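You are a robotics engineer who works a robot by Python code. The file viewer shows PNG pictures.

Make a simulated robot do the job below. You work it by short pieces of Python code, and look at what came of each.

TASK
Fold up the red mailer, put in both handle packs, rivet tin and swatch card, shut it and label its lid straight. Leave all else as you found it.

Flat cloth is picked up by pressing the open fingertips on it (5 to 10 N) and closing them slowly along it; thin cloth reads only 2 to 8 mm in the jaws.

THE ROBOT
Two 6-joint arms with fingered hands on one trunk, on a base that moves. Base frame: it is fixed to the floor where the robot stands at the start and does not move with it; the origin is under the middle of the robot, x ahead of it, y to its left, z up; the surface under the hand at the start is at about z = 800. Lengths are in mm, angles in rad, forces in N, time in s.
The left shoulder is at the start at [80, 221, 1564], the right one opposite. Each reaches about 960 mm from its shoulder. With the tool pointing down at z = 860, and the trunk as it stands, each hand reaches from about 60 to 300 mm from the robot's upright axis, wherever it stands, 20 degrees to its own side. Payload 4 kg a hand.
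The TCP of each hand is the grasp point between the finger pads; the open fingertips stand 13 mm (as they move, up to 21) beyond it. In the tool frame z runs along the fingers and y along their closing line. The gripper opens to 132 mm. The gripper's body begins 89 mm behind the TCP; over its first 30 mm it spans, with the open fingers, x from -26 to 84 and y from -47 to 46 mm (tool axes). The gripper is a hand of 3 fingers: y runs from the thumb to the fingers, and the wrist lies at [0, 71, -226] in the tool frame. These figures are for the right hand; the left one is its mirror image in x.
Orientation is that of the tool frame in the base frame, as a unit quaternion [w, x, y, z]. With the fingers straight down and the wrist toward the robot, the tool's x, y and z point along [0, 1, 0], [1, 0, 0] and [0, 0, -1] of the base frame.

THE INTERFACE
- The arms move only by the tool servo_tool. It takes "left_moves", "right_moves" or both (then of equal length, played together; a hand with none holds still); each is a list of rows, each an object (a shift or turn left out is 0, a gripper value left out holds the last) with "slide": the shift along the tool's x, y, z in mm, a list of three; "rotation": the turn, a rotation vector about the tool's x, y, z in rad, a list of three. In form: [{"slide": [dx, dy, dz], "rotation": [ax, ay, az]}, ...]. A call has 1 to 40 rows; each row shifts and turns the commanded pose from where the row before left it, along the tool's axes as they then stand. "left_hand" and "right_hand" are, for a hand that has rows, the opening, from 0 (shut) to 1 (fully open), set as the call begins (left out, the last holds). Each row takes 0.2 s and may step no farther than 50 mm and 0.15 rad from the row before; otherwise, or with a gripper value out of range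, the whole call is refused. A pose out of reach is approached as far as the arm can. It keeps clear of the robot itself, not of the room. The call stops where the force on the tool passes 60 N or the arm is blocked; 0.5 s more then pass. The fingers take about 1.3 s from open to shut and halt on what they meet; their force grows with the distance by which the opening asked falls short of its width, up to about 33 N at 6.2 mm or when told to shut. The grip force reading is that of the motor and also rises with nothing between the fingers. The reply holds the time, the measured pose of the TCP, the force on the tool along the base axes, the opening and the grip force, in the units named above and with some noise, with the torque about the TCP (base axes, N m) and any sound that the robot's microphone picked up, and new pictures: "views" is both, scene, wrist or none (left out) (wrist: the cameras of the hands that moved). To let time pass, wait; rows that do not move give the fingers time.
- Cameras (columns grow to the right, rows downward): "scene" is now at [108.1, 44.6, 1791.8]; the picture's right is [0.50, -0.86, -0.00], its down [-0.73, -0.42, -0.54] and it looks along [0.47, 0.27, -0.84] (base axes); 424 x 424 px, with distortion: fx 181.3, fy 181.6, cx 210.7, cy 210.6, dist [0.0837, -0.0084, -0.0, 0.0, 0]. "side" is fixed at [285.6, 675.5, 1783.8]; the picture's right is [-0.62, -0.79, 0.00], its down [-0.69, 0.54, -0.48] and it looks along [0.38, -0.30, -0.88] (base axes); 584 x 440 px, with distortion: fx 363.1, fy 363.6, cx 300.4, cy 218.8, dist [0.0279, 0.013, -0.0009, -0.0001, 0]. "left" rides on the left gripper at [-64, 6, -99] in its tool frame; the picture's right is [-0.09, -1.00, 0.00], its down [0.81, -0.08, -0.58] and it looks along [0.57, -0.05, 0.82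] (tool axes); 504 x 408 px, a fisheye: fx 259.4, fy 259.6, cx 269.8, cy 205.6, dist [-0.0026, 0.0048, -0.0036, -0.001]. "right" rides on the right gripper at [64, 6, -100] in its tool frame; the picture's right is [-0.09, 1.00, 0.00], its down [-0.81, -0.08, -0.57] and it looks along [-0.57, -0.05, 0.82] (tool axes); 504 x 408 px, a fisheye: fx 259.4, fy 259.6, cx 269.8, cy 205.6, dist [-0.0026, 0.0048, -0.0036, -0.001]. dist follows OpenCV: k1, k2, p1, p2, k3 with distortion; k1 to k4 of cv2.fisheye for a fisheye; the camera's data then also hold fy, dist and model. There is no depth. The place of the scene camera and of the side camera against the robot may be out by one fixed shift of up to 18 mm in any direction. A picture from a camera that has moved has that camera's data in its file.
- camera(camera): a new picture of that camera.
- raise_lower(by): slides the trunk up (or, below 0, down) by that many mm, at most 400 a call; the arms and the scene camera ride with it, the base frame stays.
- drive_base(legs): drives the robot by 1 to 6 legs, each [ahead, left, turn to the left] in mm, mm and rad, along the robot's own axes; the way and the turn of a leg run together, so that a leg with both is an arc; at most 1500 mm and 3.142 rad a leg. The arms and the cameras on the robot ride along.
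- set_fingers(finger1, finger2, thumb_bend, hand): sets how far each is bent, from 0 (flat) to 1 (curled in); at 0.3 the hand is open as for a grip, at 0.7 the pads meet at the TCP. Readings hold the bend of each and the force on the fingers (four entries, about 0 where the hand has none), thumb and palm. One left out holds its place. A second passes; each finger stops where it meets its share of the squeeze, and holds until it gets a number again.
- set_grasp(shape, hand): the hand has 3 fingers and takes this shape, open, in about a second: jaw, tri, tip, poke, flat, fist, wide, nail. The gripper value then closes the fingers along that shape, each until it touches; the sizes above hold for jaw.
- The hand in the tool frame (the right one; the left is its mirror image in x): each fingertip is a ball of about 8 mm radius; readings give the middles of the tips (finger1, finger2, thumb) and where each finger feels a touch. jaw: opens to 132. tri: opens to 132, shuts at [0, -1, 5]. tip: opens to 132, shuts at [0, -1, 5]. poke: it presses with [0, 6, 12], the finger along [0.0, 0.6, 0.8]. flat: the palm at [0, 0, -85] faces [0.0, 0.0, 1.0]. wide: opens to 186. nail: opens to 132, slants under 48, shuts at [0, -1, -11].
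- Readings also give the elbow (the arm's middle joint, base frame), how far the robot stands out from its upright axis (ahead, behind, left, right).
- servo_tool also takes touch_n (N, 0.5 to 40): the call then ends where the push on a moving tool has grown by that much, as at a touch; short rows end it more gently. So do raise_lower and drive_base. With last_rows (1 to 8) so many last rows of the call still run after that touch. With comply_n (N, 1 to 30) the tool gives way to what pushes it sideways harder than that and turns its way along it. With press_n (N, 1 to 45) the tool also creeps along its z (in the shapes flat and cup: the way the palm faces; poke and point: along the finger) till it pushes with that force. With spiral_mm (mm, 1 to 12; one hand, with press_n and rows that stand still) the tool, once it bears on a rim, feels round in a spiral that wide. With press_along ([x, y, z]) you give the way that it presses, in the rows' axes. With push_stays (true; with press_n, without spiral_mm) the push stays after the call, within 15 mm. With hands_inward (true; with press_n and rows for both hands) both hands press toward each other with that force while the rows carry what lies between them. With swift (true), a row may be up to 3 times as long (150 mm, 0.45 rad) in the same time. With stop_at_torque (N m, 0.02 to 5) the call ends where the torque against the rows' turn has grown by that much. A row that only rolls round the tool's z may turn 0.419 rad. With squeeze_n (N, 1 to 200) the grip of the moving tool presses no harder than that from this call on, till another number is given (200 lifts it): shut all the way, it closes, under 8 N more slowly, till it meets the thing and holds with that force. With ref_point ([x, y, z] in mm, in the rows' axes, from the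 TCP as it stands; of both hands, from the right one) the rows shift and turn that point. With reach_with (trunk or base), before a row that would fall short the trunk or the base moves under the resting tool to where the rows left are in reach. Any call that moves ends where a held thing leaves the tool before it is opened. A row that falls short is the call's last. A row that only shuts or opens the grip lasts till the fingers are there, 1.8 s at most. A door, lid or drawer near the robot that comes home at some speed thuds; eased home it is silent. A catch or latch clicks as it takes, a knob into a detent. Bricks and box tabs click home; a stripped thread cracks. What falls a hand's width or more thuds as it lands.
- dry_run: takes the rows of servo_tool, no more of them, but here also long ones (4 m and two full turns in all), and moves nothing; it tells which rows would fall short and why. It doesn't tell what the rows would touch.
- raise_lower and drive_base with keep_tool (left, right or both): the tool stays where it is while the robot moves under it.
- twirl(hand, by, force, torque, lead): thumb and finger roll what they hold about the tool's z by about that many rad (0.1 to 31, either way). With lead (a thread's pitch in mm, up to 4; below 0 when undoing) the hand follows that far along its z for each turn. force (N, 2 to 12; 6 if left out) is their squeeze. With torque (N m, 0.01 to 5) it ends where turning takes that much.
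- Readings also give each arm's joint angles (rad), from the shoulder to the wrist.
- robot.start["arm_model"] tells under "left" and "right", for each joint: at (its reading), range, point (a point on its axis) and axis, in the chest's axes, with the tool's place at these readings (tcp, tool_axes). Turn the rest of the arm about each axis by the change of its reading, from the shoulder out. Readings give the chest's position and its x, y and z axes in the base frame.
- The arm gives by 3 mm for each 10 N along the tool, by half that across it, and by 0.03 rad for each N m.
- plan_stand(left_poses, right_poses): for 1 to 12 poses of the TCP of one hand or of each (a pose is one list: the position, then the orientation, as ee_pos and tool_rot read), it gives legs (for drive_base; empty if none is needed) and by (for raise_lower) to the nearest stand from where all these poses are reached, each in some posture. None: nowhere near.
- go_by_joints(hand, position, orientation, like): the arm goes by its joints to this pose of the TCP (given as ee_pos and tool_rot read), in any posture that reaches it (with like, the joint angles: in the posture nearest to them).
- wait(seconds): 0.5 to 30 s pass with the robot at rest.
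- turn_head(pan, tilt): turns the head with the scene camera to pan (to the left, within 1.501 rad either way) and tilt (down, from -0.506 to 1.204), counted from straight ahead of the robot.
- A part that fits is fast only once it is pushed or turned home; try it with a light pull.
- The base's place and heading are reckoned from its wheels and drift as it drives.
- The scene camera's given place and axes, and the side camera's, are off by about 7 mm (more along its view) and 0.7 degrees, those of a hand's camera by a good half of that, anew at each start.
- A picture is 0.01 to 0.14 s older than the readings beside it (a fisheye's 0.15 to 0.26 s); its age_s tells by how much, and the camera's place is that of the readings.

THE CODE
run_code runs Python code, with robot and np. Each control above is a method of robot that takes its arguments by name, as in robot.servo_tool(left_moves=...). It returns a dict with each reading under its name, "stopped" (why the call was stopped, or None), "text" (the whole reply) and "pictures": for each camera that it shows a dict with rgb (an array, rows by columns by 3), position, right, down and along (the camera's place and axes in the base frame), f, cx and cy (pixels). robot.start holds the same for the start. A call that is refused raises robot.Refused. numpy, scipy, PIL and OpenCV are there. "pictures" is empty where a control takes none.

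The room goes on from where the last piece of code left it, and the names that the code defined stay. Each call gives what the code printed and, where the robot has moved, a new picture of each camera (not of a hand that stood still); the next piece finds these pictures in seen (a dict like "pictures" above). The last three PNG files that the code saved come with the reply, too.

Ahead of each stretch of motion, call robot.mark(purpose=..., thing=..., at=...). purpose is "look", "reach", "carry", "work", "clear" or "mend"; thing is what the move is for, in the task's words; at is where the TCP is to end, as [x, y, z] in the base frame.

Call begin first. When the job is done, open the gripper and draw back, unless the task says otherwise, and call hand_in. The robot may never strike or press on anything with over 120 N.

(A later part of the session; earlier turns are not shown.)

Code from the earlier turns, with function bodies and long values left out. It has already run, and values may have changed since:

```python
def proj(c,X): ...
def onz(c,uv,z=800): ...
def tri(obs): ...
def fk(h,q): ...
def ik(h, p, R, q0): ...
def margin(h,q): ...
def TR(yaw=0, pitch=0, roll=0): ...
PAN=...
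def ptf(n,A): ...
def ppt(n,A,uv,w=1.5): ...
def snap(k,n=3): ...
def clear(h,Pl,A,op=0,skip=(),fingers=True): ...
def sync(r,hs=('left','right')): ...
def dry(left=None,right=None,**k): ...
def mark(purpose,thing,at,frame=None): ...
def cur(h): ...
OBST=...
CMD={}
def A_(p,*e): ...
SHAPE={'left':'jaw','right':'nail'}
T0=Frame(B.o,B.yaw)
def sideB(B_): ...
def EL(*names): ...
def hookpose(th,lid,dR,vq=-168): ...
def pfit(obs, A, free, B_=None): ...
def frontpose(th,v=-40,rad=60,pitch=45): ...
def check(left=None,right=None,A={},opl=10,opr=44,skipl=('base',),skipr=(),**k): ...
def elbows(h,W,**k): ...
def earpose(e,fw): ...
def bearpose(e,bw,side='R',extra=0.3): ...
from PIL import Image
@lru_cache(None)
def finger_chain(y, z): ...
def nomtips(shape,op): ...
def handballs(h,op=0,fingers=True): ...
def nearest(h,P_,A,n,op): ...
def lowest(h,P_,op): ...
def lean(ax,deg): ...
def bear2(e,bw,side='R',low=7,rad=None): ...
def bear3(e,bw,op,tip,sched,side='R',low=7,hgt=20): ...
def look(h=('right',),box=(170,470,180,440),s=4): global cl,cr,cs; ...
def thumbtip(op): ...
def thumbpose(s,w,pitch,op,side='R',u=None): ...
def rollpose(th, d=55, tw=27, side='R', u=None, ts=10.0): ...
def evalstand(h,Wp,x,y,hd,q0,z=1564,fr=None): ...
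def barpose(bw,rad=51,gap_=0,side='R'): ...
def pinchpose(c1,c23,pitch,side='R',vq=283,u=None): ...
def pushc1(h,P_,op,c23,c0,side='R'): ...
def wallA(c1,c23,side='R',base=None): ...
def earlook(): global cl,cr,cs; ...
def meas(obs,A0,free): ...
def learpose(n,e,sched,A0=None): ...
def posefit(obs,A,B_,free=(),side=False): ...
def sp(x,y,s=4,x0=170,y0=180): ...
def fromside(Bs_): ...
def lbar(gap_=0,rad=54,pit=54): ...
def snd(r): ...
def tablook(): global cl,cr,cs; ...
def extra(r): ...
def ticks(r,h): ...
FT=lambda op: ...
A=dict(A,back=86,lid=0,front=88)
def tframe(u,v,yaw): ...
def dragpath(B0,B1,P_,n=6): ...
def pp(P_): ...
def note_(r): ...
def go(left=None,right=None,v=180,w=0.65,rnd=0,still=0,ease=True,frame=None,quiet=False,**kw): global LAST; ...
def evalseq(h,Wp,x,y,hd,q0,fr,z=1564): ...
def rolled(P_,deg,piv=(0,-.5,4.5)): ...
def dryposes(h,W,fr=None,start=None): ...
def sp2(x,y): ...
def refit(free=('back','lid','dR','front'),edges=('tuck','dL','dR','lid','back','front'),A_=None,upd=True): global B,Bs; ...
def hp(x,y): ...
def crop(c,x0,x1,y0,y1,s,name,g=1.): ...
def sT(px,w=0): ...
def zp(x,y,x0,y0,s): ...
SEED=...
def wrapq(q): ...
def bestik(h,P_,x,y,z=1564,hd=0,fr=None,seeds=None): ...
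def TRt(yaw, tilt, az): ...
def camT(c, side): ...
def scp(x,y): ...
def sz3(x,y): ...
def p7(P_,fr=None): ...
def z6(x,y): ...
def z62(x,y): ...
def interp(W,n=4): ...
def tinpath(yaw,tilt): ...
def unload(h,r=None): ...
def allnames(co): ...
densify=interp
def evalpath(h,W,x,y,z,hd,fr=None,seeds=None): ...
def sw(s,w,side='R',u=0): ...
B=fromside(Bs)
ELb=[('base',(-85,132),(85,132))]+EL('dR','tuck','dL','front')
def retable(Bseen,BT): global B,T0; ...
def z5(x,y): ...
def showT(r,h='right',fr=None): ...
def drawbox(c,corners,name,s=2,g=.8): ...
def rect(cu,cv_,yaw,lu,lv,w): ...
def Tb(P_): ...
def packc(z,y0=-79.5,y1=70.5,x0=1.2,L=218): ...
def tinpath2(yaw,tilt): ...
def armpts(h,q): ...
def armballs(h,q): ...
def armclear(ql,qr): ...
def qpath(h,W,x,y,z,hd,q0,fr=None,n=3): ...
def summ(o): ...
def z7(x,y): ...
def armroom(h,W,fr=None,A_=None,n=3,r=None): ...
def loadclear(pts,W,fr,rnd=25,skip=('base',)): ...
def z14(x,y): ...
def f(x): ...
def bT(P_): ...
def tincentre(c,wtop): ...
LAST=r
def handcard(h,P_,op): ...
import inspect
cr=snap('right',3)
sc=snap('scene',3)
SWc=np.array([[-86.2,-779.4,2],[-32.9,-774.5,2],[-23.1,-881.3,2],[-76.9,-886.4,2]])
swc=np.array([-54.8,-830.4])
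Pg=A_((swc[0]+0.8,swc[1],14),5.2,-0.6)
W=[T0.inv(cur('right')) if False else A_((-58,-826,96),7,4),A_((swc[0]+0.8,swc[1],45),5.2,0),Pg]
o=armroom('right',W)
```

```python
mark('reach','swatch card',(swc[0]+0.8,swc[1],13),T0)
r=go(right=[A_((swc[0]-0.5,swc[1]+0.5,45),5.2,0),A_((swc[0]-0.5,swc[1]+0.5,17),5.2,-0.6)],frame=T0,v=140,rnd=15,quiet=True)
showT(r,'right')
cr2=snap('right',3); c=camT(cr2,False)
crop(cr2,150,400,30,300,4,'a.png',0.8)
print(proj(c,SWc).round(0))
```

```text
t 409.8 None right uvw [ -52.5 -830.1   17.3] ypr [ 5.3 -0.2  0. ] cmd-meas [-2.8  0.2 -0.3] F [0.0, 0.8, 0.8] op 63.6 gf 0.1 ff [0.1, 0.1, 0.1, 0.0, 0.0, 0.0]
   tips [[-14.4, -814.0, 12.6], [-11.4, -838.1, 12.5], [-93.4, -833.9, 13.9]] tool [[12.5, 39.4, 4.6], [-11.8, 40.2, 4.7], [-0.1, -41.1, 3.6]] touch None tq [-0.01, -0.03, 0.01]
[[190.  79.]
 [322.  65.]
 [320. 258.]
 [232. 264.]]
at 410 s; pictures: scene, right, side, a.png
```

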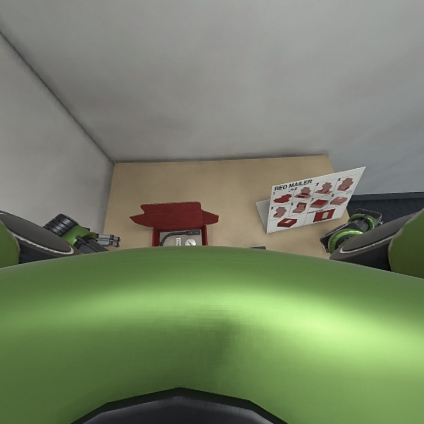

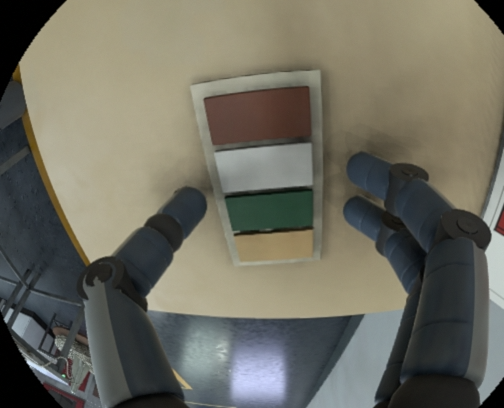

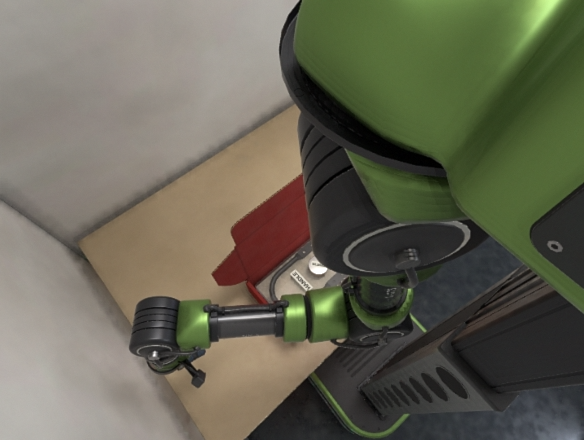

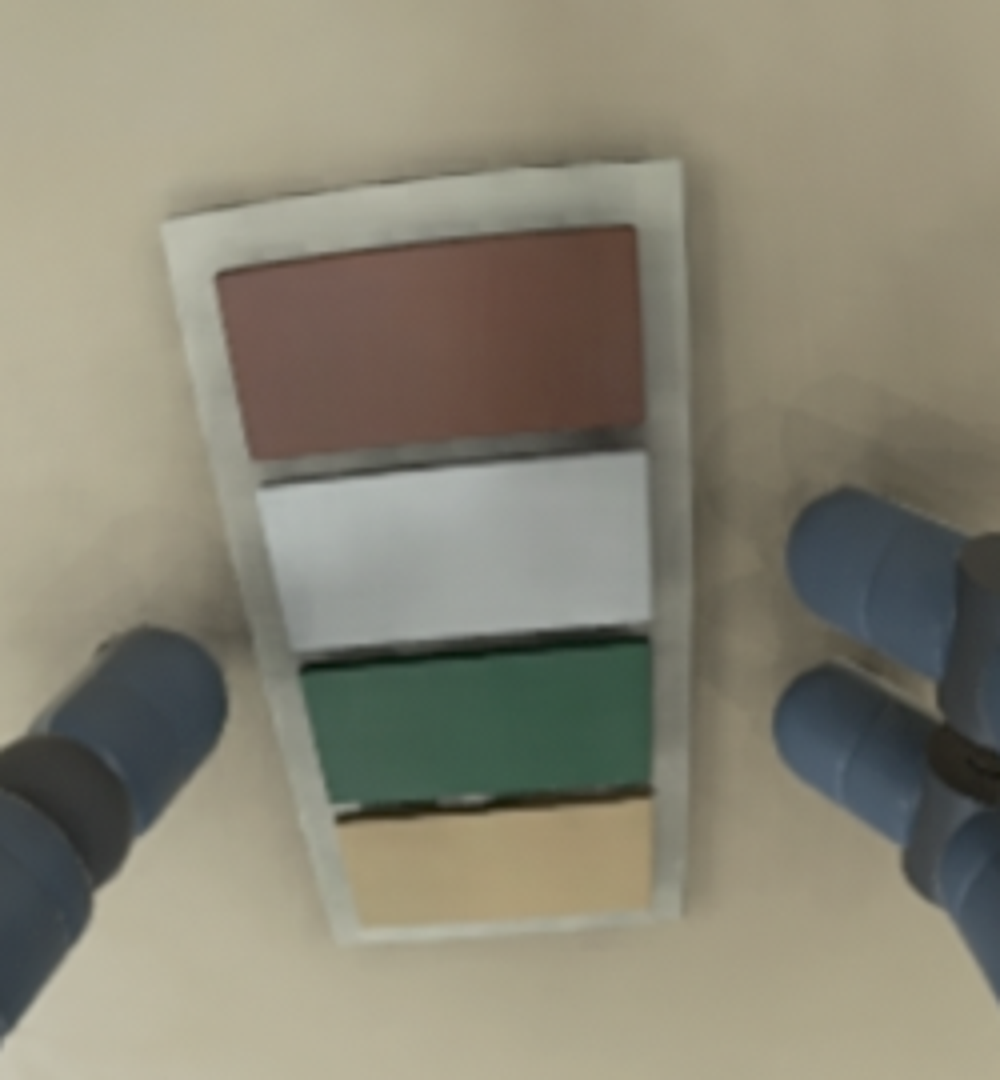

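```python
c1=camT(cr,False); c2=camT(cr2,False)
p1=[zp(208,213,180,30,5),zp(601,183,180,30,5),zp(609,833,180,30,5),zp(294,864,180,30,5),zp(250,255,180,30,5),zp(566,228,180,30,5),zp(581,815,180,30,5),zp(323,838,180,30,5)]
p2=[zp(162,221,150,30,4),zp(682,159,150,30,4),zp(683,917,150,30,4),zp(337,946,150,30,4),zp(215,273,150,30,4),zp(635,225,150,30,4),zp(652,910,150,30,4),zp(361,928,150,30,4)]
for a,b in zip(p1,p2):
    X,e=tri([(c1,a),(c2,b)]); print(X.round(1),np.round(e,2), onz(c2,b,3).round(1))
```

```text
[ -86.5 -780.6    2.1] [1.2 1.2] [ -86.  -781.6    3. ]
[ -49.3 -769.2   87.6] [0.3 0.3] [ -33.8 -776.2    3. ]
[ -23.5 -881.     2.8] [0.2 0.2] [ -23.4 -880.8    3. ]
[ -76.5 -886.4    3.1] [0.9 0.9] [ -75.7 -887.     3. ]
[ -80.4 -786.2    5.7] [1. 1.] [ -80.8 -787.7    3. ]
[ -43.9 -777.5   41.8] [0.1 0.1] [ -38.2 -783.3    3. ]
[ -29.6 -874.5    7.3] [0.3 0.3] [ -28.3 -879.1    3. ]
[ -71.7 -879.3    5.9] [0.6 0.6] [ -71.7 -882.8    3. ]
at 410 s; pictures: none, as the robot has not moved
```

```python
mark('reach','swatch card',(swc[0]+0.8,swc[1],12.5),T0)
r=go(right=[A_((-56.6,-830.5,13.2),5.2,-1.4)],frame=T0,v=40,quiet=True,ease=False)
r=note_(robot.servo_tool(right_moves=[{}]*5,press_n=4)); LAST=r; showT(r,'right')
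```

```text
t 411.9 None right uvw [ -53.7 -831.9   13. ] ypr [ 5.3 -0.8  0.2] cmd-meas [-2.9  1.4  0.2] F [-0.9, 0.7, 5.0] op 63.3 gf 0.0 ff [2.1, 2.8, 0.1, 0.0, 0.0, 0.0]
   tips [[-15.7, -816.3, 7.9], [-14.0, -840.8, 7.5], [-94.7, -835.8, 10.0]] tool [[12.0, 39.4, 4.6], [-12.6, 38.8, 5.0], [-0.1, -41.1, 3.6]] touch [[10.5, 39.5, 14.4], [-12.2, 39.1, 13.8], None] tq [0.05, -0.15, 0.04]
at 412 s; pictures: scene, right, side
```

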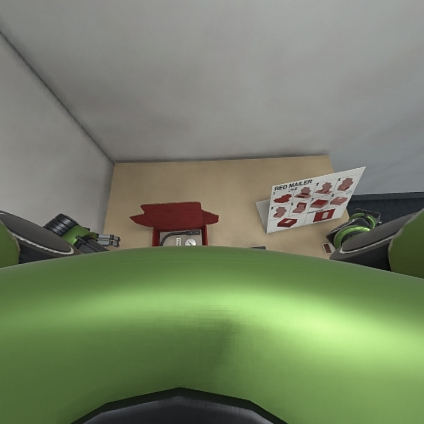

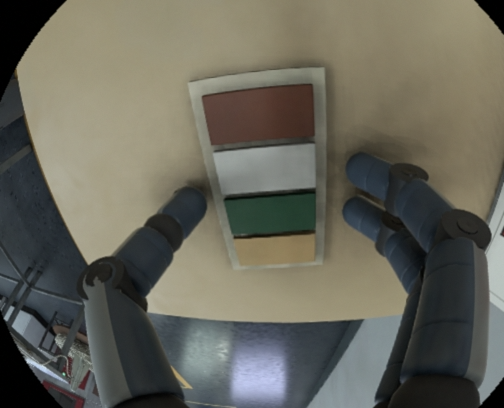

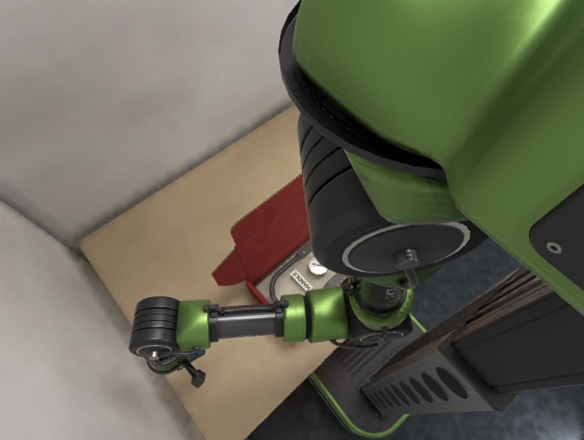

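```python
r=note_(robot.servo_tool(right_moves=[{'rotation':[0.012,0,0]},{'rotation':[0.012,0,0]},{},{}],press_n=3.5)); showT(r,'right')
r=note_(robot.servo_tool(right_moves=[{}]*7,right_hand=0,squeeze_n=6,press_n=3)); LAST=r; showT(r,'right')
```

```text
t 412.9 None right uvw [ -53.2 -832.9   14.1] ypr [ 5.5 -2.2  0.1] cmd-meas [-3.4  2.4 -0.9] F [-1.1, 1.7, 6.0] op 63.2 gf 0.1 ff [2.5, 3.0, 0.1, 0.1, 0.0, 0.0]
   tips [[-14.6, -816.4, 8.4], [-12.8, -841.2, 7.3], [-94.3, -837.0, 12.1]] tool [[12.7, 40.2, 4.2], [-12.1, 39.7, 5.3], [-0.1, -41.1, 3.6]] touch [[10.8, 40.5, 13.9], [-12.0, 41.3, 13.9], None] tq [0.04, -0.19, 0.09]
t 415.7 None right uvw [ -53.7 -833.    14.6] ypr [ 5.3 -2.6  0.2] cmd-meas [-2.9  2.5 -1.4] F [-0.6, -0.6, 2.2] op 34.1 gf 6.3 ff [2.4, 2.3, 0.1, 0.0, 6.1, 0.1]
   tips [[-31.7, -818.8, 8.2], [-30.0, -842.0, 9.6], [-79.9, -835.4, 12.8]] tool [[12.1, 23.5, 5.4], [-11.2, 23.0, 4.0], [0.0, -26.2, 3.0]] touch [[10.3, 22.0, 14.1], [-13.4, 21.7, 14.0], [1.1, -26.7, 13.8]] tq [0.01, 0.05, -0.01]
at 416 s; pictures: scene, right, side
```

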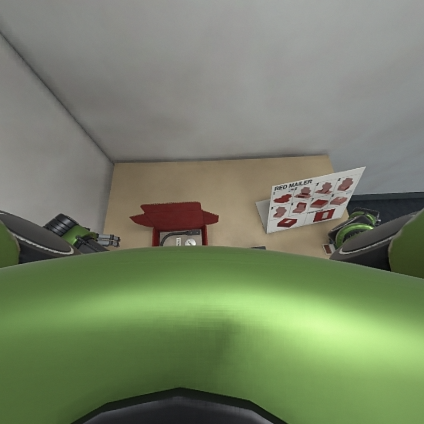

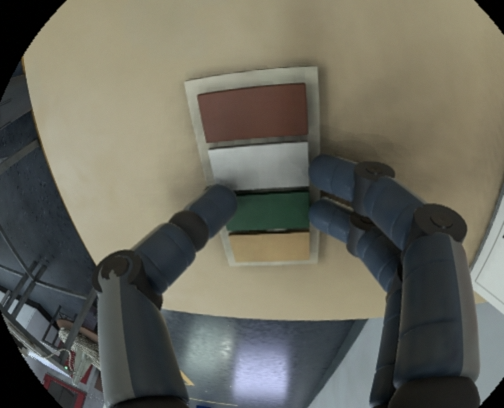

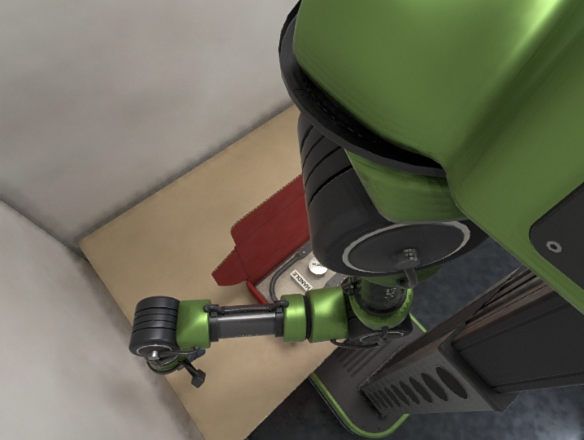

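```python
sync(r,['right'])
mark('carry','swatch card',(-54,-832,40),T0)
p,R=T0.inv(CMD['right'])
r=go(right=[(p+[0,0,26],R)],frame=T0,v=40,quiet=True); showT(r,'right')
cr3=snap('right',3); crop(cr3,150,400,30,300,4,'a.png',0.8)
```

```text
t 417.3 None right uvw [ -53.9 -831.8   38.3] ypr [ 5.3 -2.6  0.2] cmd-meas [ 0.1 -1.2  2.3] F [0.5, -0.5, 0.0] op 34.0 gf 6.0 ff [2.1, 2.0, 0.0, 0.0, 4.8, 0.0]
   tips [[-31.9, -817.6, 31.9], [-30.2, -840.8, 33.3], [-80.1, -834.2, 36.5]] tool [[12.1, 23.5, 5.4], [-11.2, 23.0, 4.0], [0.0, -26.2, 3.0]] touch [[10.2, 21.7, 14.1], [-13.0, 22.3, 14.2], [0.7, -27.1, 12.7]] tq [-0.03, 0.05, 0.0]
at 417 s; pictures: scene, right, side, a.png
```

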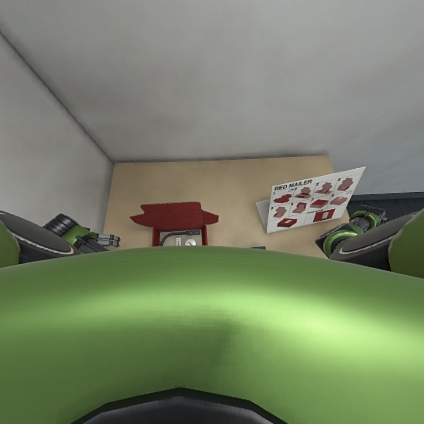

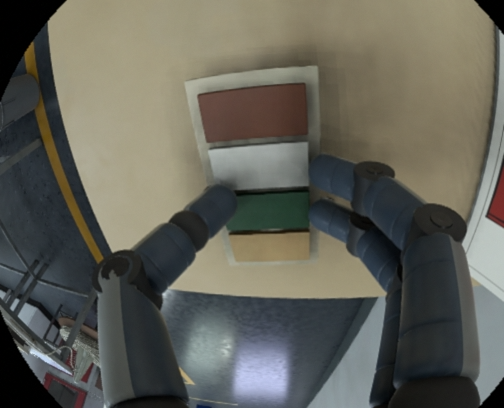

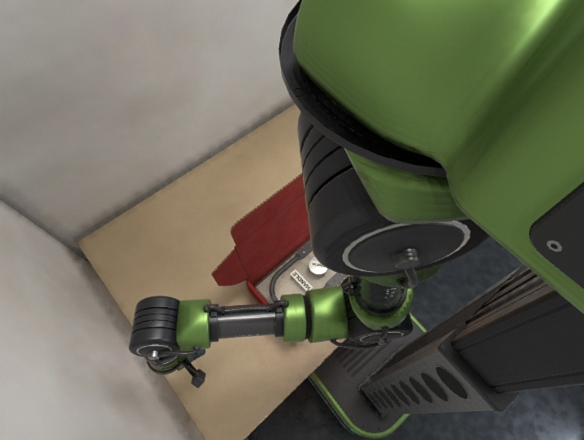

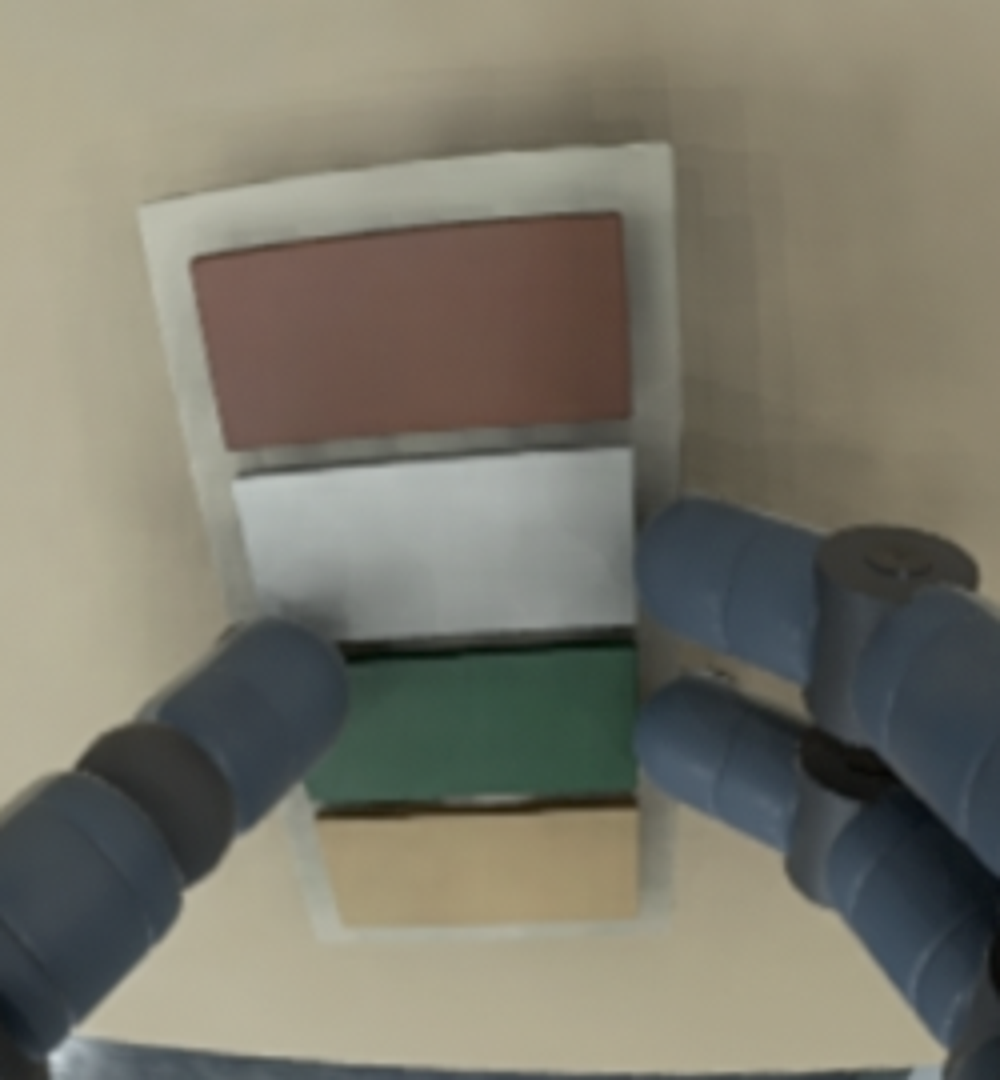

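```python
P0=T0.inv(CMD['right'])
bc=T0.l(B.o); byaw=B.yaw-T0.yaw; print(bc,byaw, LAST['chest position'])
for yaw in (0,20,45,70,90):
  for pit in (0,10,20):
    fin=bT(A_((0,52,53),yaw,-2.6)); ov=bT(A_((0,52,118),yaw,pit))
    W=[P0,A_((-50,-700,100),5+0.1*yaw,pit*0.5),A_((-40,-480,122),5+0.4*yaw,pit),A_((-30,-200,122),0.8*yaw,pit),ov,fin]
    print(yaw,pit,end=' '); armroom('right',W)
```

```text
[-23.7 -43.2   0. ] 1.2350074429204985 [288.3, 297.1, 1563.4]
0 0 IK ((-0.23, 5), 19) box (-32, 'tuck') card 119 arms 99 wall 317
0 10 IK ((-0.04, 5), -14) box (-32, 'tuck') card 127 arms 70 wall 317
0 20 IK ((0.18, 5), -40) box (-32, 'tuck') card 127 arms 37 wall 317
20 0 IK ((-0.23, 5), 14) box (-27, 'tuck') card 121 arms 86 wall 289
20 10 IK ((-0.06, 5), -16) box (-27, 'tuck') card 127 arms 63 wall 289
20 20 IK ((0.14, 5), -39) box (-27, 'tuck') card 127 arms 40 wall 289
45 0 IK ((-0.25, 5), 7) box (-9, 'tuck') card 126 arms 59 wall 260
45 10 IK ((-0.1, 5), -15) box (-9, 'tuck') card 127 arms 51 wall 260
45 20 IK ((0.08, 5), -37) box (-9, 'tuck') card 127 arms 45 wall 260
70 0 IK ((-0.26, 5), 8) box (21, 'tuck') card 127 arms 30 wall 242
70 10 IK ((-0.11, 5), -14) box (21, 'tuck') card 127 arms 38 wall 242
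70 20 IK ((0.06, 5), -35) box (21, 'tuck') card 127 arms 48 wall 242
90 0 IK ((-0.22, 5), 11) box (40, 'tuck') card 127 arms 10 wall 237
90 10 IK ((-0.08, 5), -13) box (49, 'tuck') card 127 arms 29 wall 237
90 20 IK ((0.09, 5), -34) box (49, 'tuck') card 127 arms 31 wall 237
at 417 s; pictures: none, as the robot has not moved
```

```python
def margs(h,W,n=3):
    r=LAST; ch=np.array(r['chest position']); hd=np.degrees(r['robot x, y, heading'][2])
    o=qpath(h,W,ch[0],ch[1],ch[2],hd,r[h+'_joint angles'],T0,n)
    return [(round(float(margin(h,x[0])[0]),2),margin(h,x[0])[1]) for x in o]
for yaw in (90,):
  for pit,pf in ((18,-2.6),(18,4),(22,8)):
    for v in (50,62):
        fin=bT(A_((0,v,53),yaw,pf)); ov=bT(A_((0,v-8,112),yaw,pit))
        W=[P0,A_((-50,-720,92),15,pit*0.3),A_((-40,-500,118),40,pit),A_((-30,-200,120),0.85*yaw,pit),ov,fin]
        print(yaw,pit,pf,v,end=' '); armroom('right',W); print(margs('right',W))
        print(dry(right=W[1:],frame=T0,v=400,w=1.5)[:300])
```

```text
90 18 -2.6 50 IK ((0.07, 5), -20) box (49, 'tuck') card 127 arms 31 wall 239
[(0.48, 5), (0.4, 5), (0.35, 5), (0.31, 5), (0.32, 5), (0.35, 5), (0.37, 5), (0.29, 5), (0.17, 5), (0.09, 5), (0.07, 5), (0.08, 5), (0.12, 5), (0.1, 5), (0.12, 5), (0.22, 5)]
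right hand would fall short: row 5, 6, 7, 8, 9, 10, 11, 12, 13 (row 5: the arm would meet the robot's body; short by 32.0 mm and 0.07 rad; another posture of the arm reaches the last pose; with reach_with the robot looks for a place from which the rows are in reach)
right fingertips at the last pose
90 18 -2.6 62 IK ((0.07, 5), -20) box (50, 'tuck') card 127 arms 24 wall 227
[(0.48, 5), (0.4, 5), (0.35, 5), (0.31, 5), (0.32, 5), (0.35, 5), (0.37, 5), (0.29, 5), (0.17, 5), (0.09, 5), (0.07, 5), (0.08, 5), (0.13, 5), (0.12, 5), (0.14, 5), (0.25, 3)]
right hand would fall short: row 5, 6, 7, 8, 9, 10, 11, 12, 13 (row 5: the arm would meet the robot's body; short by 38.0 mm and 0.087 rad; the last pose is in reach with the trunk moved by -50.0 mm; with reach_with the robot looks for a place from which the rows are in reach)
right fingertips at th
90 18 4 50 IK ((0.07, 5), -20) box (49, 'tuck') card 127 arms 41 wall 266
[(0.48, 5), (0.4, 5), (0.35, 5), (0.31, 5), (0.32, 5), (0.35, 5), (0.37, 5), (0.29, 5), (0.17, 5), (0.09, 5), (0.07, 5), (0.08, 5), (0.12, 5), (0.13, 5), (0.15, 5), (0.2, 5)]
right hand would fall short: row 5, 6, 7, 8, 9, 10, 11, 12, 13 (row 5: the arm would meet the robot's body; short by 22.0 mm and 0.052 rad; another posture of the arm reaches the last pose; with reach_with the robot looks for a place from which the rows are in reach)
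right fingertips at the last pos
90 18 4 62 IK ((0.07, 5), -20) box (49, 'tuck') card 127 arms 36 wall 254
[(0.48, 5), (0.4, 5), (0.35, 5), (0.31, 5), (0.32, 5), (0.35, 5), (0.37, 5), (0.29, 5), (0.17, 5), (0.09, 5), (0.07, 5), (0.08, 5), (0.13, 5), (0.14, 5), (0.16, 5), (0.23, 5)]
right hand would fall short: row 5, 6, 7, 8, 9, 10, 11, 12, 13 (row 5: the arm would meet the robot's body; short by 27.0 mm and 0.052 rad; another posture of the arm reaches the last pose; with reach_with the robot looks for a place from which the rows are in reach)
right fingertips at the last pos
90 22 8 50 IK ((0.14, 5), -17) box (49, 'tuck') card 127 arms 49 wall 282
[(0.48, 5), (0.4, 5), (0.35, 5), (0.32, 5), (0.34, 5), (0.38, 5), (0.43, 5), (0.37, 5), (0.26, 5), (0.17, 5), (0.14, 5), (0.15, 5), (0.18, 5), (0.18, 5), (0.19, 5), (0.22, 5)]
right hand would fall short: row 5, 6, 7, 8, 9, 10, 11, 12, 13 (row 5: the arm would meet the robot's body; short by 26.0 mm and 0.052 rad; another posture of the arm reaches the last pose; with reach_with the robot looks for a place from which the rows are in reach)
right fingertips at the last pos
90 22 8 62 IK ((0.14, 5), -17) box (49, 'tuck') card 127 arms 43 wall 270
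[(0.48, 5), (0.4, 5), (0.35, 5), (0.32, 5), (0.34, 5), (0.38, 5), (0.43, 5), (0.37, 5), (0.26, 5), (0.17, 5), (0.14, 5), (0.15, 5), (0.19, 5), (0.19, 5), (0.2, 5), (0.24, 5)]
right hand would fall short: row 5, 6, 7, 8, 9, 10, 11, 12, 13 (row 5: the arm would meet the robot's body; short by 30.0 mm and 0.07 rad; another posture of the arm reaches the last pose; with reach_with the robot looks for a place from which the rows are in reach)
right fingertips at the last pose
at 417 s; pictures: scene, side
```

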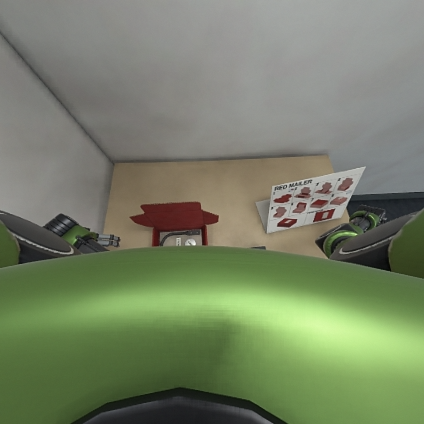

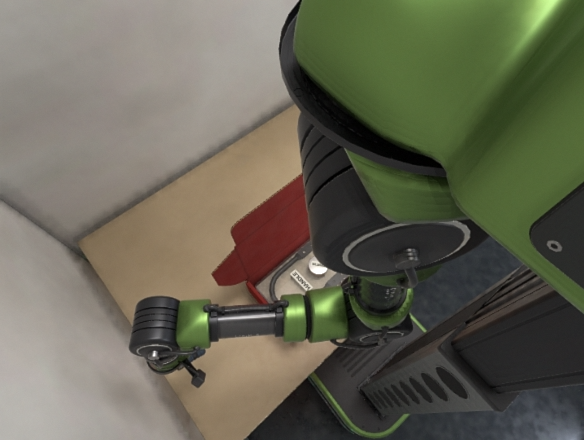

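```python
print(A); print({k:(type(v), v if len(str(v))<600 else '...') for k,v in PAN.items()})
print(ptf('dR',A)); print(OBST if len(str(OBST))<1500 else list(OBST))
print(clear('right',A_((0,-180,200),0,30),A,20))
print(SHAPE, SEED if len(str(SEED))<1500 else '')
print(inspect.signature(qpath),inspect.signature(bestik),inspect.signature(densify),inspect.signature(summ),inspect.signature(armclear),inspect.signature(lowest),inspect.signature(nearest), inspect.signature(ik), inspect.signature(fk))
for n in ('back','lid','tuck','dL','dR'): print(n, ppt(n,A,np.array([[171,0],[343.5,0],[418.5,0],[311.5,192.5],[311.5,-192.5]])).round(1).tolist())
print(ELb)
```

```text
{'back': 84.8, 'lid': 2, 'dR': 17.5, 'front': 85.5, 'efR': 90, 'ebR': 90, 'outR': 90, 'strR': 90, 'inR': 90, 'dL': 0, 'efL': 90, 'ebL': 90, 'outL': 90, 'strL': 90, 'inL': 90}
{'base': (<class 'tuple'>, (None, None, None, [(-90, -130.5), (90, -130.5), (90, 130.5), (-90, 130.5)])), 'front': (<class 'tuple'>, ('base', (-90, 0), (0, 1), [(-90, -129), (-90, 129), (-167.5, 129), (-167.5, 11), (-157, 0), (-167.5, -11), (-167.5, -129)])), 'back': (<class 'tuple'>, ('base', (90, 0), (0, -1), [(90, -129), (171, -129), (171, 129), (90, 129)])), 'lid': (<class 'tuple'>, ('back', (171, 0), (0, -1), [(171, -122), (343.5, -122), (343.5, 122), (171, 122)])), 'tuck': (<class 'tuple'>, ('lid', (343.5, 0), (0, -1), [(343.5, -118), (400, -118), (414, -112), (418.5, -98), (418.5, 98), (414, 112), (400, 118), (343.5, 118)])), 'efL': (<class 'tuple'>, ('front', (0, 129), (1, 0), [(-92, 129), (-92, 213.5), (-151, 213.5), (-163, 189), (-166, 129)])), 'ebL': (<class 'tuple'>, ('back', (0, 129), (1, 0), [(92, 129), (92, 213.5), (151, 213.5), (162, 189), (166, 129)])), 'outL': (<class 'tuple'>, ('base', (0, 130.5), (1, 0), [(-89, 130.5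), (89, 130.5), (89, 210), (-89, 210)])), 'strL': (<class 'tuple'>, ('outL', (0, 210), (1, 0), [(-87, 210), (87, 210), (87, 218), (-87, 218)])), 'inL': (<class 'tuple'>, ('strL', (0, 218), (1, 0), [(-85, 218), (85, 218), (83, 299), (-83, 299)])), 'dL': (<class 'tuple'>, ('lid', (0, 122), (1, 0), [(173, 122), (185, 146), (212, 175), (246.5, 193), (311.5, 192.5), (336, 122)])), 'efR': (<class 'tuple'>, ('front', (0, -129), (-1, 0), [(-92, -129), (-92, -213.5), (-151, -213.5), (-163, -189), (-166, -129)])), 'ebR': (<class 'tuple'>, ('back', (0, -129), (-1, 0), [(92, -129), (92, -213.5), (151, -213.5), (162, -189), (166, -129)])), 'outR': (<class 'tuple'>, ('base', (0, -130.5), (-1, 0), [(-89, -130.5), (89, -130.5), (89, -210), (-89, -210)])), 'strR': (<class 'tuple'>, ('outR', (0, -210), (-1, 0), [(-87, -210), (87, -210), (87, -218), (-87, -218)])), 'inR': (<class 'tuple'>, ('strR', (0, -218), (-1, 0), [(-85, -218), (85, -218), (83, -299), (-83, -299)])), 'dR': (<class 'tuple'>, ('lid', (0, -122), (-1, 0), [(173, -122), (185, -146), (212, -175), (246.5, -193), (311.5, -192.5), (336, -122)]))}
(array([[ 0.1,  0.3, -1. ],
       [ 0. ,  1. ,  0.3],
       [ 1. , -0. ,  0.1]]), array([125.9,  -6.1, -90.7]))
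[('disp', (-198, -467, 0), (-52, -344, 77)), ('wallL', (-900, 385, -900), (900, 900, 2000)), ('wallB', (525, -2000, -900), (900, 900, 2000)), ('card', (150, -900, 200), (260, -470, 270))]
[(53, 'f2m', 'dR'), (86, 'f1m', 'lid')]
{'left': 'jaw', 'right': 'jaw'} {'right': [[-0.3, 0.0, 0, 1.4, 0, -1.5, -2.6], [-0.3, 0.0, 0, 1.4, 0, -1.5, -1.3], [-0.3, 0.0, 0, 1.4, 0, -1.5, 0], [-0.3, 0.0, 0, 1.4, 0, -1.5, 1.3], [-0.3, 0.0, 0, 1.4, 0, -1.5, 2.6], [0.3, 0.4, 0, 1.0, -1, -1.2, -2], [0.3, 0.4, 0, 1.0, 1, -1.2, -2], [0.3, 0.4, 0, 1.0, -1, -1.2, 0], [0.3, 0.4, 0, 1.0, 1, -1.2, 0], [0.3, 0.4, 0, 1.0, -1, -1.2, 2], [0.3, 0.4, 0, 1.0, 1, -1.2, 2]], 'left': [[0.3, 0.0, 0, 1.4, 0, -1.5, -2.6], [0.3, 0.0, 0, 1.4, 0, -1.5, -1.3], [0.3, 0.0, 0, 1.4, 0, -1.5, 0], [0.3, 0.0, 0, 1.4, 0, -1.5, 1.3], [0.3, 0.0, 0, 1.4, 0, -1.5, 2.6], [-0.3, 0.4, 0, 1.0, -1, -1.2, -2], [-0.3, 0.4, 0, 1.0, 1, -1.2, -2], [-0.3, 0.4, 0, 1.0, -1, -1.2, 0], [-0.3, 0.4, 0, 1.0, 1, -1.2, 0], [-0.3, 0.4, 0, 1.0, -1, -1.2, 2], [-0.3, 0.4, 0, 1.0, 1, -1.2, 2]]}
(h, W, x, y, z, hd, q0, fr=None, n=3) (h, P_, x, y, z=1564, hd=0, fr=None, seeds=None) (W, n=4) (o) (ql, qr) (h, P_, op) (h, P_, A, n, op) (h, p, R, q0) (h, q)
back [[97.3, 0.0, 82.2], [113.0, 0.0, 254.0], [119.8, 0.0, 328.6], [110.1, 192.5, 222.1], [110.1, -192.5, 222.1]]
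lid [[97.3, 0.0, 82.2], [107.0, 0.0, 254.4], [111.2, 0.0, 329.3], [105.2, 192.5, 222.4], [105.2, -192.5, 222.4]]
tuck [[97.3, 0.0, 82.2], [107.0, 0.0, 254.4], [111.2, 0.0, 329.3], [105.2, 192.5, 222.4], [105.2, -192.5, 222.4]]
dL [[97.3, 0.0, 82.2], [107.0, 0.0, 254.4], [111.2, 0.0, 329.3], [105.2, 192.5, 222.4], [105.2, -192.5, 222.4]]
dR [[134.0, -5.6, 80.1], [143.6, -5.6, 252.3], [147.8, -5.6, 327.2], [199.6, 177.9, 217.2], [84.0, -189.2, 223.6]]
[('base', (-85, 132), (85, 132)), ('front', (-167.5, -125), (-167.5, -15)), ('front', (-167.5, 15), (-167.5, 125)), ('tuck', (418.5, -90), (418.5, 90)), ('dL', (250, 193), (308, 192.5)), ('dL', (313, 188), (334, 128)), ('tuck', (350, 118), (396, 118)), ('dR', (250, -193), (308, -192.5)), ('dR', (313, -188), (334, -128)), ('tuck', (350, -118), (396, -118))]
at 417 s; pictures: none, as the robot has not moved
```

```python
PC=np.array([0,-0.5,4.5])
def Am(**k): a=dict(A); a.update(k); return a
def flap_pose(h,A1,sf,rad,psi,lam,mu=0):
    n='dR' if h=='right' else 'dL'; sg=-1 if h=='right' else 1
    Rf,t=ptf(n,A1); es=Rf[:,0]; er=sg*Rf[:,1]; en=Rf[:,2]
    y=-en; z=-(np.cos(np.radians(psi))*er+np.sin(np.radians(psi))*es); R=np.c_[np.cross(y,z),y,z]
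    R=lean(np.cross(er,en),lam)@lean(np.cross(-z,en),mu)@R
    pt=ppt(n,A1,np.array([[sf,sg*(122+rad)]]))[0]
    return (pt-R@PC,R)
def wallclear(h,P_,op):
    p,R=bT(P_); return round(min(385-(p+R@c)[1]-r_ for _,c,r_ in handballs(h,op)))
for sf,rad in ((296,54),(280,54)):
  for psi in (30,45,55):
    print('sf',sf,'psi',psi)
    for d,l,mu in ((0,2,28),(50,4,0),(97,8,-20),(97,30,-20),(97,52,-20)):
        A1=Am(dL=d,dR=d,lid=l,tuck=74); P_=flap_pose('left',A1,sf,rad,psi,0,mu)
        print('  ',d,l,P_[0].round(0),'z',P_[1][:,2].round(2),clear('left',P_,A1,3,skip=('dL',))[:2],'open',clear('left',P_,A1,30,skip=('dL',))[:1],'wall',wallclear('left',P_,3))
```

```text
sf 296 psi 30
   0 2 [103. 180. 209.] z [ 0.4 -0.8 -0.5] [(-12, 'wrist', 'wallL'), (41, 'thd', 'lid')] open [(-12, 'wrist', 'wallL')] wall -12
   50 4 [ 56. 160. 210.] z [ 0.7 -0.6 -0.5] [(32, 'wrist', 'wallL'), (39, 'f2d', 'lid')] open [(32, 'wrist', 'wallL')] wall 32
   97 8 [ 34. 117. 206.] z [ 0.9 -0.2 -0.4] [(36, 'f2d', 'lid'), (37, 'thp', 'tuck')] open [(36, 'thm', 'tuck')] wall 133
   97 30 [ -8. 117. 173.] z [ 1.  -0.2 -0.1] [(36, 'f2d', 'lid'), (37, 'thp', 'tuck')] open [(36, 'thm', 'tuck')] wall 135
   97 52 [-35. 117. 127.] z [ 0.9 -0.2  0.3] [(17, 'thp', 'front'), (18, 'body', 'efL')] open [(18, 'body', 'efL')] wall 135
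sf 296 psi 45
   0 2 [103. 179. 210.] z [ 0.4 -0.6 -0.7] [(25, 'wrist', 'wallL'), (40, 'f2d', 'lid')] open [(25, 'wrist', 'wallL')] wall 25
   50 4 [ 57. 159. 211.] z [ 0.5 -0.5 -0.7] [(37, 'f2d', 'lid'), (43, 'thp', 'tuck')] open [(41, 'f2d', 'lid')] wall 54
   97 8 [ 34. 117. 207.] z [ 0.7 -0.3 -0.6] [(22, 'thp', 'tuck'), (34, 'f2d', 'lid')] open [(21, 'thp', 'tuck')] wall 129
   97 30 [ -8. 117. 174.] z [ 0.9 -0.3 -0.3] [(22, 'thp', 'tuck'), (34, 'f2d', 'lid')] open [(21, 'thp', 'tuck')] wall 131
   97 52 [-35. 117. 128.] z [ 1.  -0.3  0.1] [(22, 'thp', 'tuck'), (23, 'f1m', 'outL')] open [(21, 'thp', 'tuck')] wall 132
sf 296 psi 55
   0 2 [103. 178. 211.] z [ 0.4 -0.5 -0.8] [(38, 'f2d', 'lid'), (54, 'f2d', 'tuck')] open [(42, 'thd', 'lid')] wall 57
   50 4 [ 57. 159. 212.] z [ 0.4 -0.4 -0.8] [(35, 'thp', 'tuck'), (36, 'f2d', 'lid')] open [(34, 'thp', 'tuck')] wall 74
   97 8 [ 35. 117. 208.] z [ 0.6 -0.3 -0.7] [(11, 'thp', 'tuck'), (33, 'f2d', 'lid')] open [(10, 'thp', 'tuck')] wall 125
   97 30 [ -7. 117. 175.] z [ 0.8 -0.3 -0.5] [(11, 'thp', 'tuck'), (33, 'f2d', 'lid')] open [(10, 'thp', 'tuck')] wall 127
   97 52 [-35. 117. 129.] z [ 1.  -0.3 -0.1] [(11, 'thp', 'tuck'), (24, 'f1d', 'outL')] open [(10, 'thp', 'tuck')] wall 128
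sf 280 psi 30
   0 2 [102. 180. 193.] z [ 0.4 -0.8 -0.5] [(-12, 'wrist', 'wallL'), (41, 'thd', 'lid')] open [(-12, 'wrist', 'wallL')] wall -12
   50 4 [ 56. 160. 194.] z [ 0.7 -0.6 -0.5] [(32, 'wrist', 'wallL'), (39, 'f2d', 'lid')] open [(32, 'wrist', 'wallL')] wall 32
   97 8 [ 35. 117. 190.] z [ 0.9 -0.2 -0.4] [(36, 'f2d', 'lid'), (44, 'cam', 'tuck')] open [(37, 'f2d', 'lid')] wall 133
   97 30 [ -1. 117. 159.] z [ 1.  -0.2 -0.1] [(36, 'f2d', 'lid'), (44, 'cam', 'tuck')] open [(37, 'f2d', 'lid')] wall 135
   97 52 [-23. 117. 116.] z [ 0.9 -0.2  0.3] [(3, 'thp', 'front'), (5, 'body', 'efL')] open [(3, 'thp', 'front')] wall 135
sf 280 psi 45
   0 2 [102. 179. 194.] z [ 0.4 -0.6 -0.7] [(25, 'wrist', 'wallL'), (40, 'f2d', 'lid')] open [(25, 'wrist', 'wallL')] wall 25
   50 4 [ 56. 159. 195.] z [ 0.5 -0.5 -0.7] [(37, 'f2d', 'lid'), (54, 'thp', 'tuck')] open [(41, 'f2d', 'lid')] wall 54
   97 8 [ 35. 117. 191.] z [ 0.7 -0.3 -0.6] [(33, 'thp', 'tuck'), (34, 'f2d', 'lid')] open [(33, 'thp', 'tuck')] wall 129
   97 30 [ -1. 117. 160.] z [ 0.9 -0.3 -0.3] [(33, 'thp', 'tuck'), (34, 'f2d', 'lid')] open [(33, 'thp', 'tuck')] wall 131
   97 52 [-23. 117. 117.] z [ 1.  -0.3  0.1] [(13, 'f1d', 'outL'), (13, 'f1d', 'strL')] open [(14, 'f1d', 'outL')] wall 131
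sf 280 psi 55
   0 2 [102. 178. 195.] z [ 0.4 -0.5 -0.8] [(38, 'f2d', 'lid'), (53, 'cam', 'tuck')] open [(42, 'thd', 'lid')] wall 57
   50 4 [ 57. 159. 196.] z [ 0.4 -0.4 -0.8] [(36, 'f2d', 'lid'), (45, 'thp', 'tuck')] open [(40, 'f2d', 'lid')] wall 74
   97 8 [ 36. 117. 192.] z [ 0.6 -0.3 -0.7] [(21, 'thp', 'tuck'), (33, 'f2d', 'lid')] open [(20, 'thp', 'tuck')] wall 125
   97 30 [ -1. 117. 161.] z [ 0.8 -0.3 -0.5] [(21, 'thp', 'tuck'), (33, 'f2d', 'lid')] open [(20, 'thp', 'tuck')] wall 127
   97 52 [-23. 117. 118.] z [ 1.  -0.3 -0.1] [(13, 'f1d', 'outL'), (13, 'f1d', 'strL')] open [(13, 'f1d', 'outL')] wall 128
at 417 s; pictures: none, as the robot has not moved
```

```python
def tuck_pose(A1,a,v,pit,yaw=0):
    R=TR(yaw,pit); pt=ppt('tuck',A1,np.array([[343.5+a,v]]))[0]; return (pt-R@PC,R)
def FL(h,psi=47,sf=298,rad=54):
    return [flap_pose(h,Am(dL=d,dR=d,lid=l,tuck=74),sf,rad,psi,0,mu) for d,l,mu in ((0,2,28),(50,4,0),(97,8,-20),(97,30,-20),(97,54,-20))]
def TK(v,yaw=0): return [tuck_pose(Am(tuck=t,lid=l),60,v,p,yaw) for t,l,p in ((0,2,28),(45,4,62),(90,4,82),(138,4,106))]
SWp=[A_((0,45,115),0,22),A_((0,50,53),0,4)]
SWq=[A_((0,50,115),90,12),A_((0,55,53),90,0)]
for D in (400,450,500,550):
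  for z in (1564,1480):
    x=B.o[0]-D*np.cos(np.radians(B.yaw)); y=B.o[1]-D*np.sin(np.radians(B.yaw))
    print(D,z,'flR',evalpath('right',FL('right'),x,y,z,B.yaw,B,SEED['right']),'flL',evalpath('left',FL('left'),x,y,z,B.yaw,B,SEED['left']),'\n     tkR',evalpath('right',TK(-50),x,y,z,B.yaw,B,SEED['right']),'tkL',evalpath('left',TK(50),x,y,z,B.yaw,B,SEED['left']),'sw0',evalpath('right',SWp,x,y,z,B.yaw,B),'sw90',evalpath('right',SWq,x,y,z,B.yaw,B))
print(robot.start['arm_model']['right']['range'])
```

```text
400 1564 flR ((-0.07, 5), -8, 0.22) flL ((-0.08, 5), -14, 0.22) 
     tkR ((-0.31, 5), 60, 0.24) tkL ((-0.31, 5), 58, 0.24) sw0 ((0.19, 5), 154, 0.17) sw90 ((0.14, 5), 178, 0.15)
400 1480 flR ((-0.25, 5), -18, 0.23) flL ((-0.25, 5), -26, 0.23) 
     tkR ((-0.54, 5), 65, 0.21) tkL ((-0.54, 5), 63, 0.21) sw0 ((-0.06, 5), 155, 0.12) sw90 ((-0.09, 5), 177, 0.1)
450 1564 flR ((-0.03, 5), 7, 0.23) flL ((-0.03, 5), 2, 0.23) 
     tkR ((-0.26, 5), 60, 0.29) tkL ((-0.26, 5), 58, 0.3) sw0 ((0.21, 5), 189, 0.23) sw90 ((0.2, 5), 214, 0.2)
450 1480 flR ((-0.2, 5), 1, 0.23) flL ((-0.2, 5), -5, 0.23) 
     tkR ((-0.48, 5), 61, 0.22) tkL ((-0.48, 5), 59, 0.23) sw0 ((-0.04, 5), 188, 0.14) sw90 ((-0.03, 5), 211, 0.11)
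500 1564 flR ((0.03, 5), 26, 0.24) flL ((0.03, 5), 26, 0.24) 
     tkR ((-0.2, 5), 72, 0.35) tkL ((-0.2, 5), 70, 0.36) sw0 ((-9, 3), 229, 0.6) sw90 ((-9, 5), 256, 0.24)
500 1480 flR ((-0.15, 5), 11, 0.24) flL ((-0.15, 5), 6, 0.24) 
     tkR ((-0.41, 5), 67, 0.24) tkL ((-0.41, 5), 65, 0.24) sw0 ((-0.0, 5), 225, 0.18) sw90 ((0.05, 5), 248, 0.13)
550 1564 flR ((0.12, 5), 72, 0.26) flL ((0.12, 5), 72, 0.26) 
     tkR ((-0.12, 5), 106, 0.42) tkL ((-0.12, 5), 105, 0.43) sw0 ((-9, 5), 275, 0.32) sw90 ((-9, 3), 305, 0.62)
550 1480 flR ((-0.07, 5), 41, 0.24) flL ((-0.08, 5), 42, 0.24) 
     tkR ((-0.32, 5), 101, 0.26) tkL ((-0.32, 5), 99, 0.26) sw0 ((0.05, 5), 264, 0.32) sw90 ((0.13, 5), 288, 0.22)
[[-1.8675, 1.8675], [-1.15192, 2.16421], [0.0, 0.0], [0.03491, 2.56563], [-2.86234, 2.86234], [-2.00713, 2.00713], [-3.00197, 3.00197]]
at 417 s; pictures: none, as the robot has not moved
```

```python
def stand(D,dv=0): 
    p=B.pose(np.array([-D,dv,0.]),np.eye(3))[0]; return p[0],p[1]
def gen_pose(n,A1,flat,er_f,es_f,psi,mu,thumb_in=True):
    Rf,t=ptf(n,A1); er=Rf@np.array(er_f,float); es=Rf@np.array(es_f,float); en=Rf[:,2]
    y=-en if thumb_in else en; z=-(np.cos(np.radians(psi))*er+np.sin(np.radians(psi))*es); R=np.c_[np.cross(y,z),y,z]
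    R=lean(np.cross(-z,en),mu)@R
    pt=ppt(n,A1,np.array([flat]))[0]
    return (pt-R@PC,R)
def minclear(h,W,As,skip,op=3): return min(clear(h,P_,A1,op,skip=skip)[0] for P_,A1 in zip(W,As))
x,y=stand(480)
for h,sg in (('right',-1),):
  for ti in (True,False):
    for psi,flat in ((0,(403,50*sg)),(30,(402,95*sg)),(55,(400,98*sg)),(85,(394,100*sg))):
        seq=((0,2,28),(45,4,15),(90,4,-10),(135,4,-32)); As=[Am(tuck=t,lid=l) for t,l,m in seq]
        W=[gen_pose('tuck',A1,flat,(1,0,0),(0,sg,0),psi,m,ti) for A1,(t,l,m) in zip(As,seq)]
        print(h,ti,psi,[evalpath(h,W,x,y,z,B.yaw,B,SEED[h]) for z in (1564,1586)],minclear(h,W,As,('tuck',)))
for h,sg in (('right',-1),('left',1)):
  for ti in (True,False):
    for psi in (30,40,47):
        seq=((0,2,28),(50,4,0),(97,8,-20),(97,30,-20),(97,54,-20)); As=[Am(dL=d,dR=d,lid=l,tuck=72) for d,l,m in seq]; n='dR' if sg<0 else 'dL'
        W=[gen_pose(n,A1,(298,176*sg),(0,sg,0),(1,0,0),psi,m,ti) for A1,(t,l,m) in zip(As,seq)]
        print(h,ti,psi,[evalpath(h,W,x,y,z,B.yaw,B,SEED[h]) for z in (1564,1586)],minclear(h,W,As,(n,)))
```

```text
right True 0 [((-0.27, 5), 62, 0.28), ((-0.21, 5), 65, 0.31)] (30, 'thd', 'lid')
right True 30 [((-0.16, 5), 29, 0.22), ((-0.11, 5), 29, 0.28)] (29, 'thd', 'lid')
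right True 55 [((-0.04, 5), 51, 0.23), ((-0.01, 5), 58, 0.23)] (27, 'thd', 'lid')
right True 85 [((-0.01, 5), 99, 0.25), ((0.01, 5), 102, 0.25)] (7, 'thp', 'dR')
right False 0 [((-9, 5), 61, 0.6), ((-9, 4), 64, 0.46)] (0, 'wrist', 'front')
right False 30 [((-3.3, 6), 29, 1.26), ((-3.4, 6), 30, 1.52)] (24, 'f1d', 'lid')
right False 55 [((-3.02, 6), 69, 0.61), ((-3.12, 6), 74, 0.61)] (19, 'f1d', 'lid')
right False 85 [((-0.12, 6), 114, 0.52), ((0.01, 5), 118, 0.49)] (-1, 'cam', 'dR')
right True 30 [((-9, 3), 20, 0.6), ((-9, 3), 30, 0.62)] (13, 'thp', 'front')
right True 40 [((0.01, 5), 13, 0.28), ((0.06, 5), 23, 0.58)] (19, 'wrist', 'disp')
right True 47 [((0.01, 5), 12, 0.24), ((0.06, 5), 19, 0.27)] (20, 'f2m', 'outR')
right False 30 [((-9, 6), 30, 0.65), ((-9, 6), 30, 0.77)] (0, 'cam', 'efR')
right False 40 [((-4.4, 6), 39, 0.48), ((-4.57, 6), 39, 0.54)] (14, 'f1p', 'front')
right False 47 [((-4.21, 6), 52, 0.46), ((-4.31, 6), 52, 0.51)] (8, 'f2p', 'tuck')
left True 30 [((-9, 3), 20, 0.6), ((-9, 3), 31, 0.74)] (-12, 'wrist', 'wallL')
left True 40 [((0.01, 5), 13, 0.29), ((-9, 3), 24, 0.62)] (11, 'wrist', 'wallL')
left True 47 [((0.01, 5), 9, 0.23), ((0.06, 5), 20, 0.27)] (20, 'f1m', 'outL')
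left False 30 [((-9, 6), 26, 0.66), ((-9, 6), 28, 0.76)] (0, 'cam', 'efL')
left False 40 [((-4.4, 6), 35, 0.48), ((-4.57, 6), 38, 0.54)] (14, 'f2p', 'front')
left False 47 [((-4.21, 6), 50, 0.46), ((-4.31, 6), 49, 0.51)] (8, 'f1p', 'tuck')
at 417 s; pictures: none, as the robot has not moved
```

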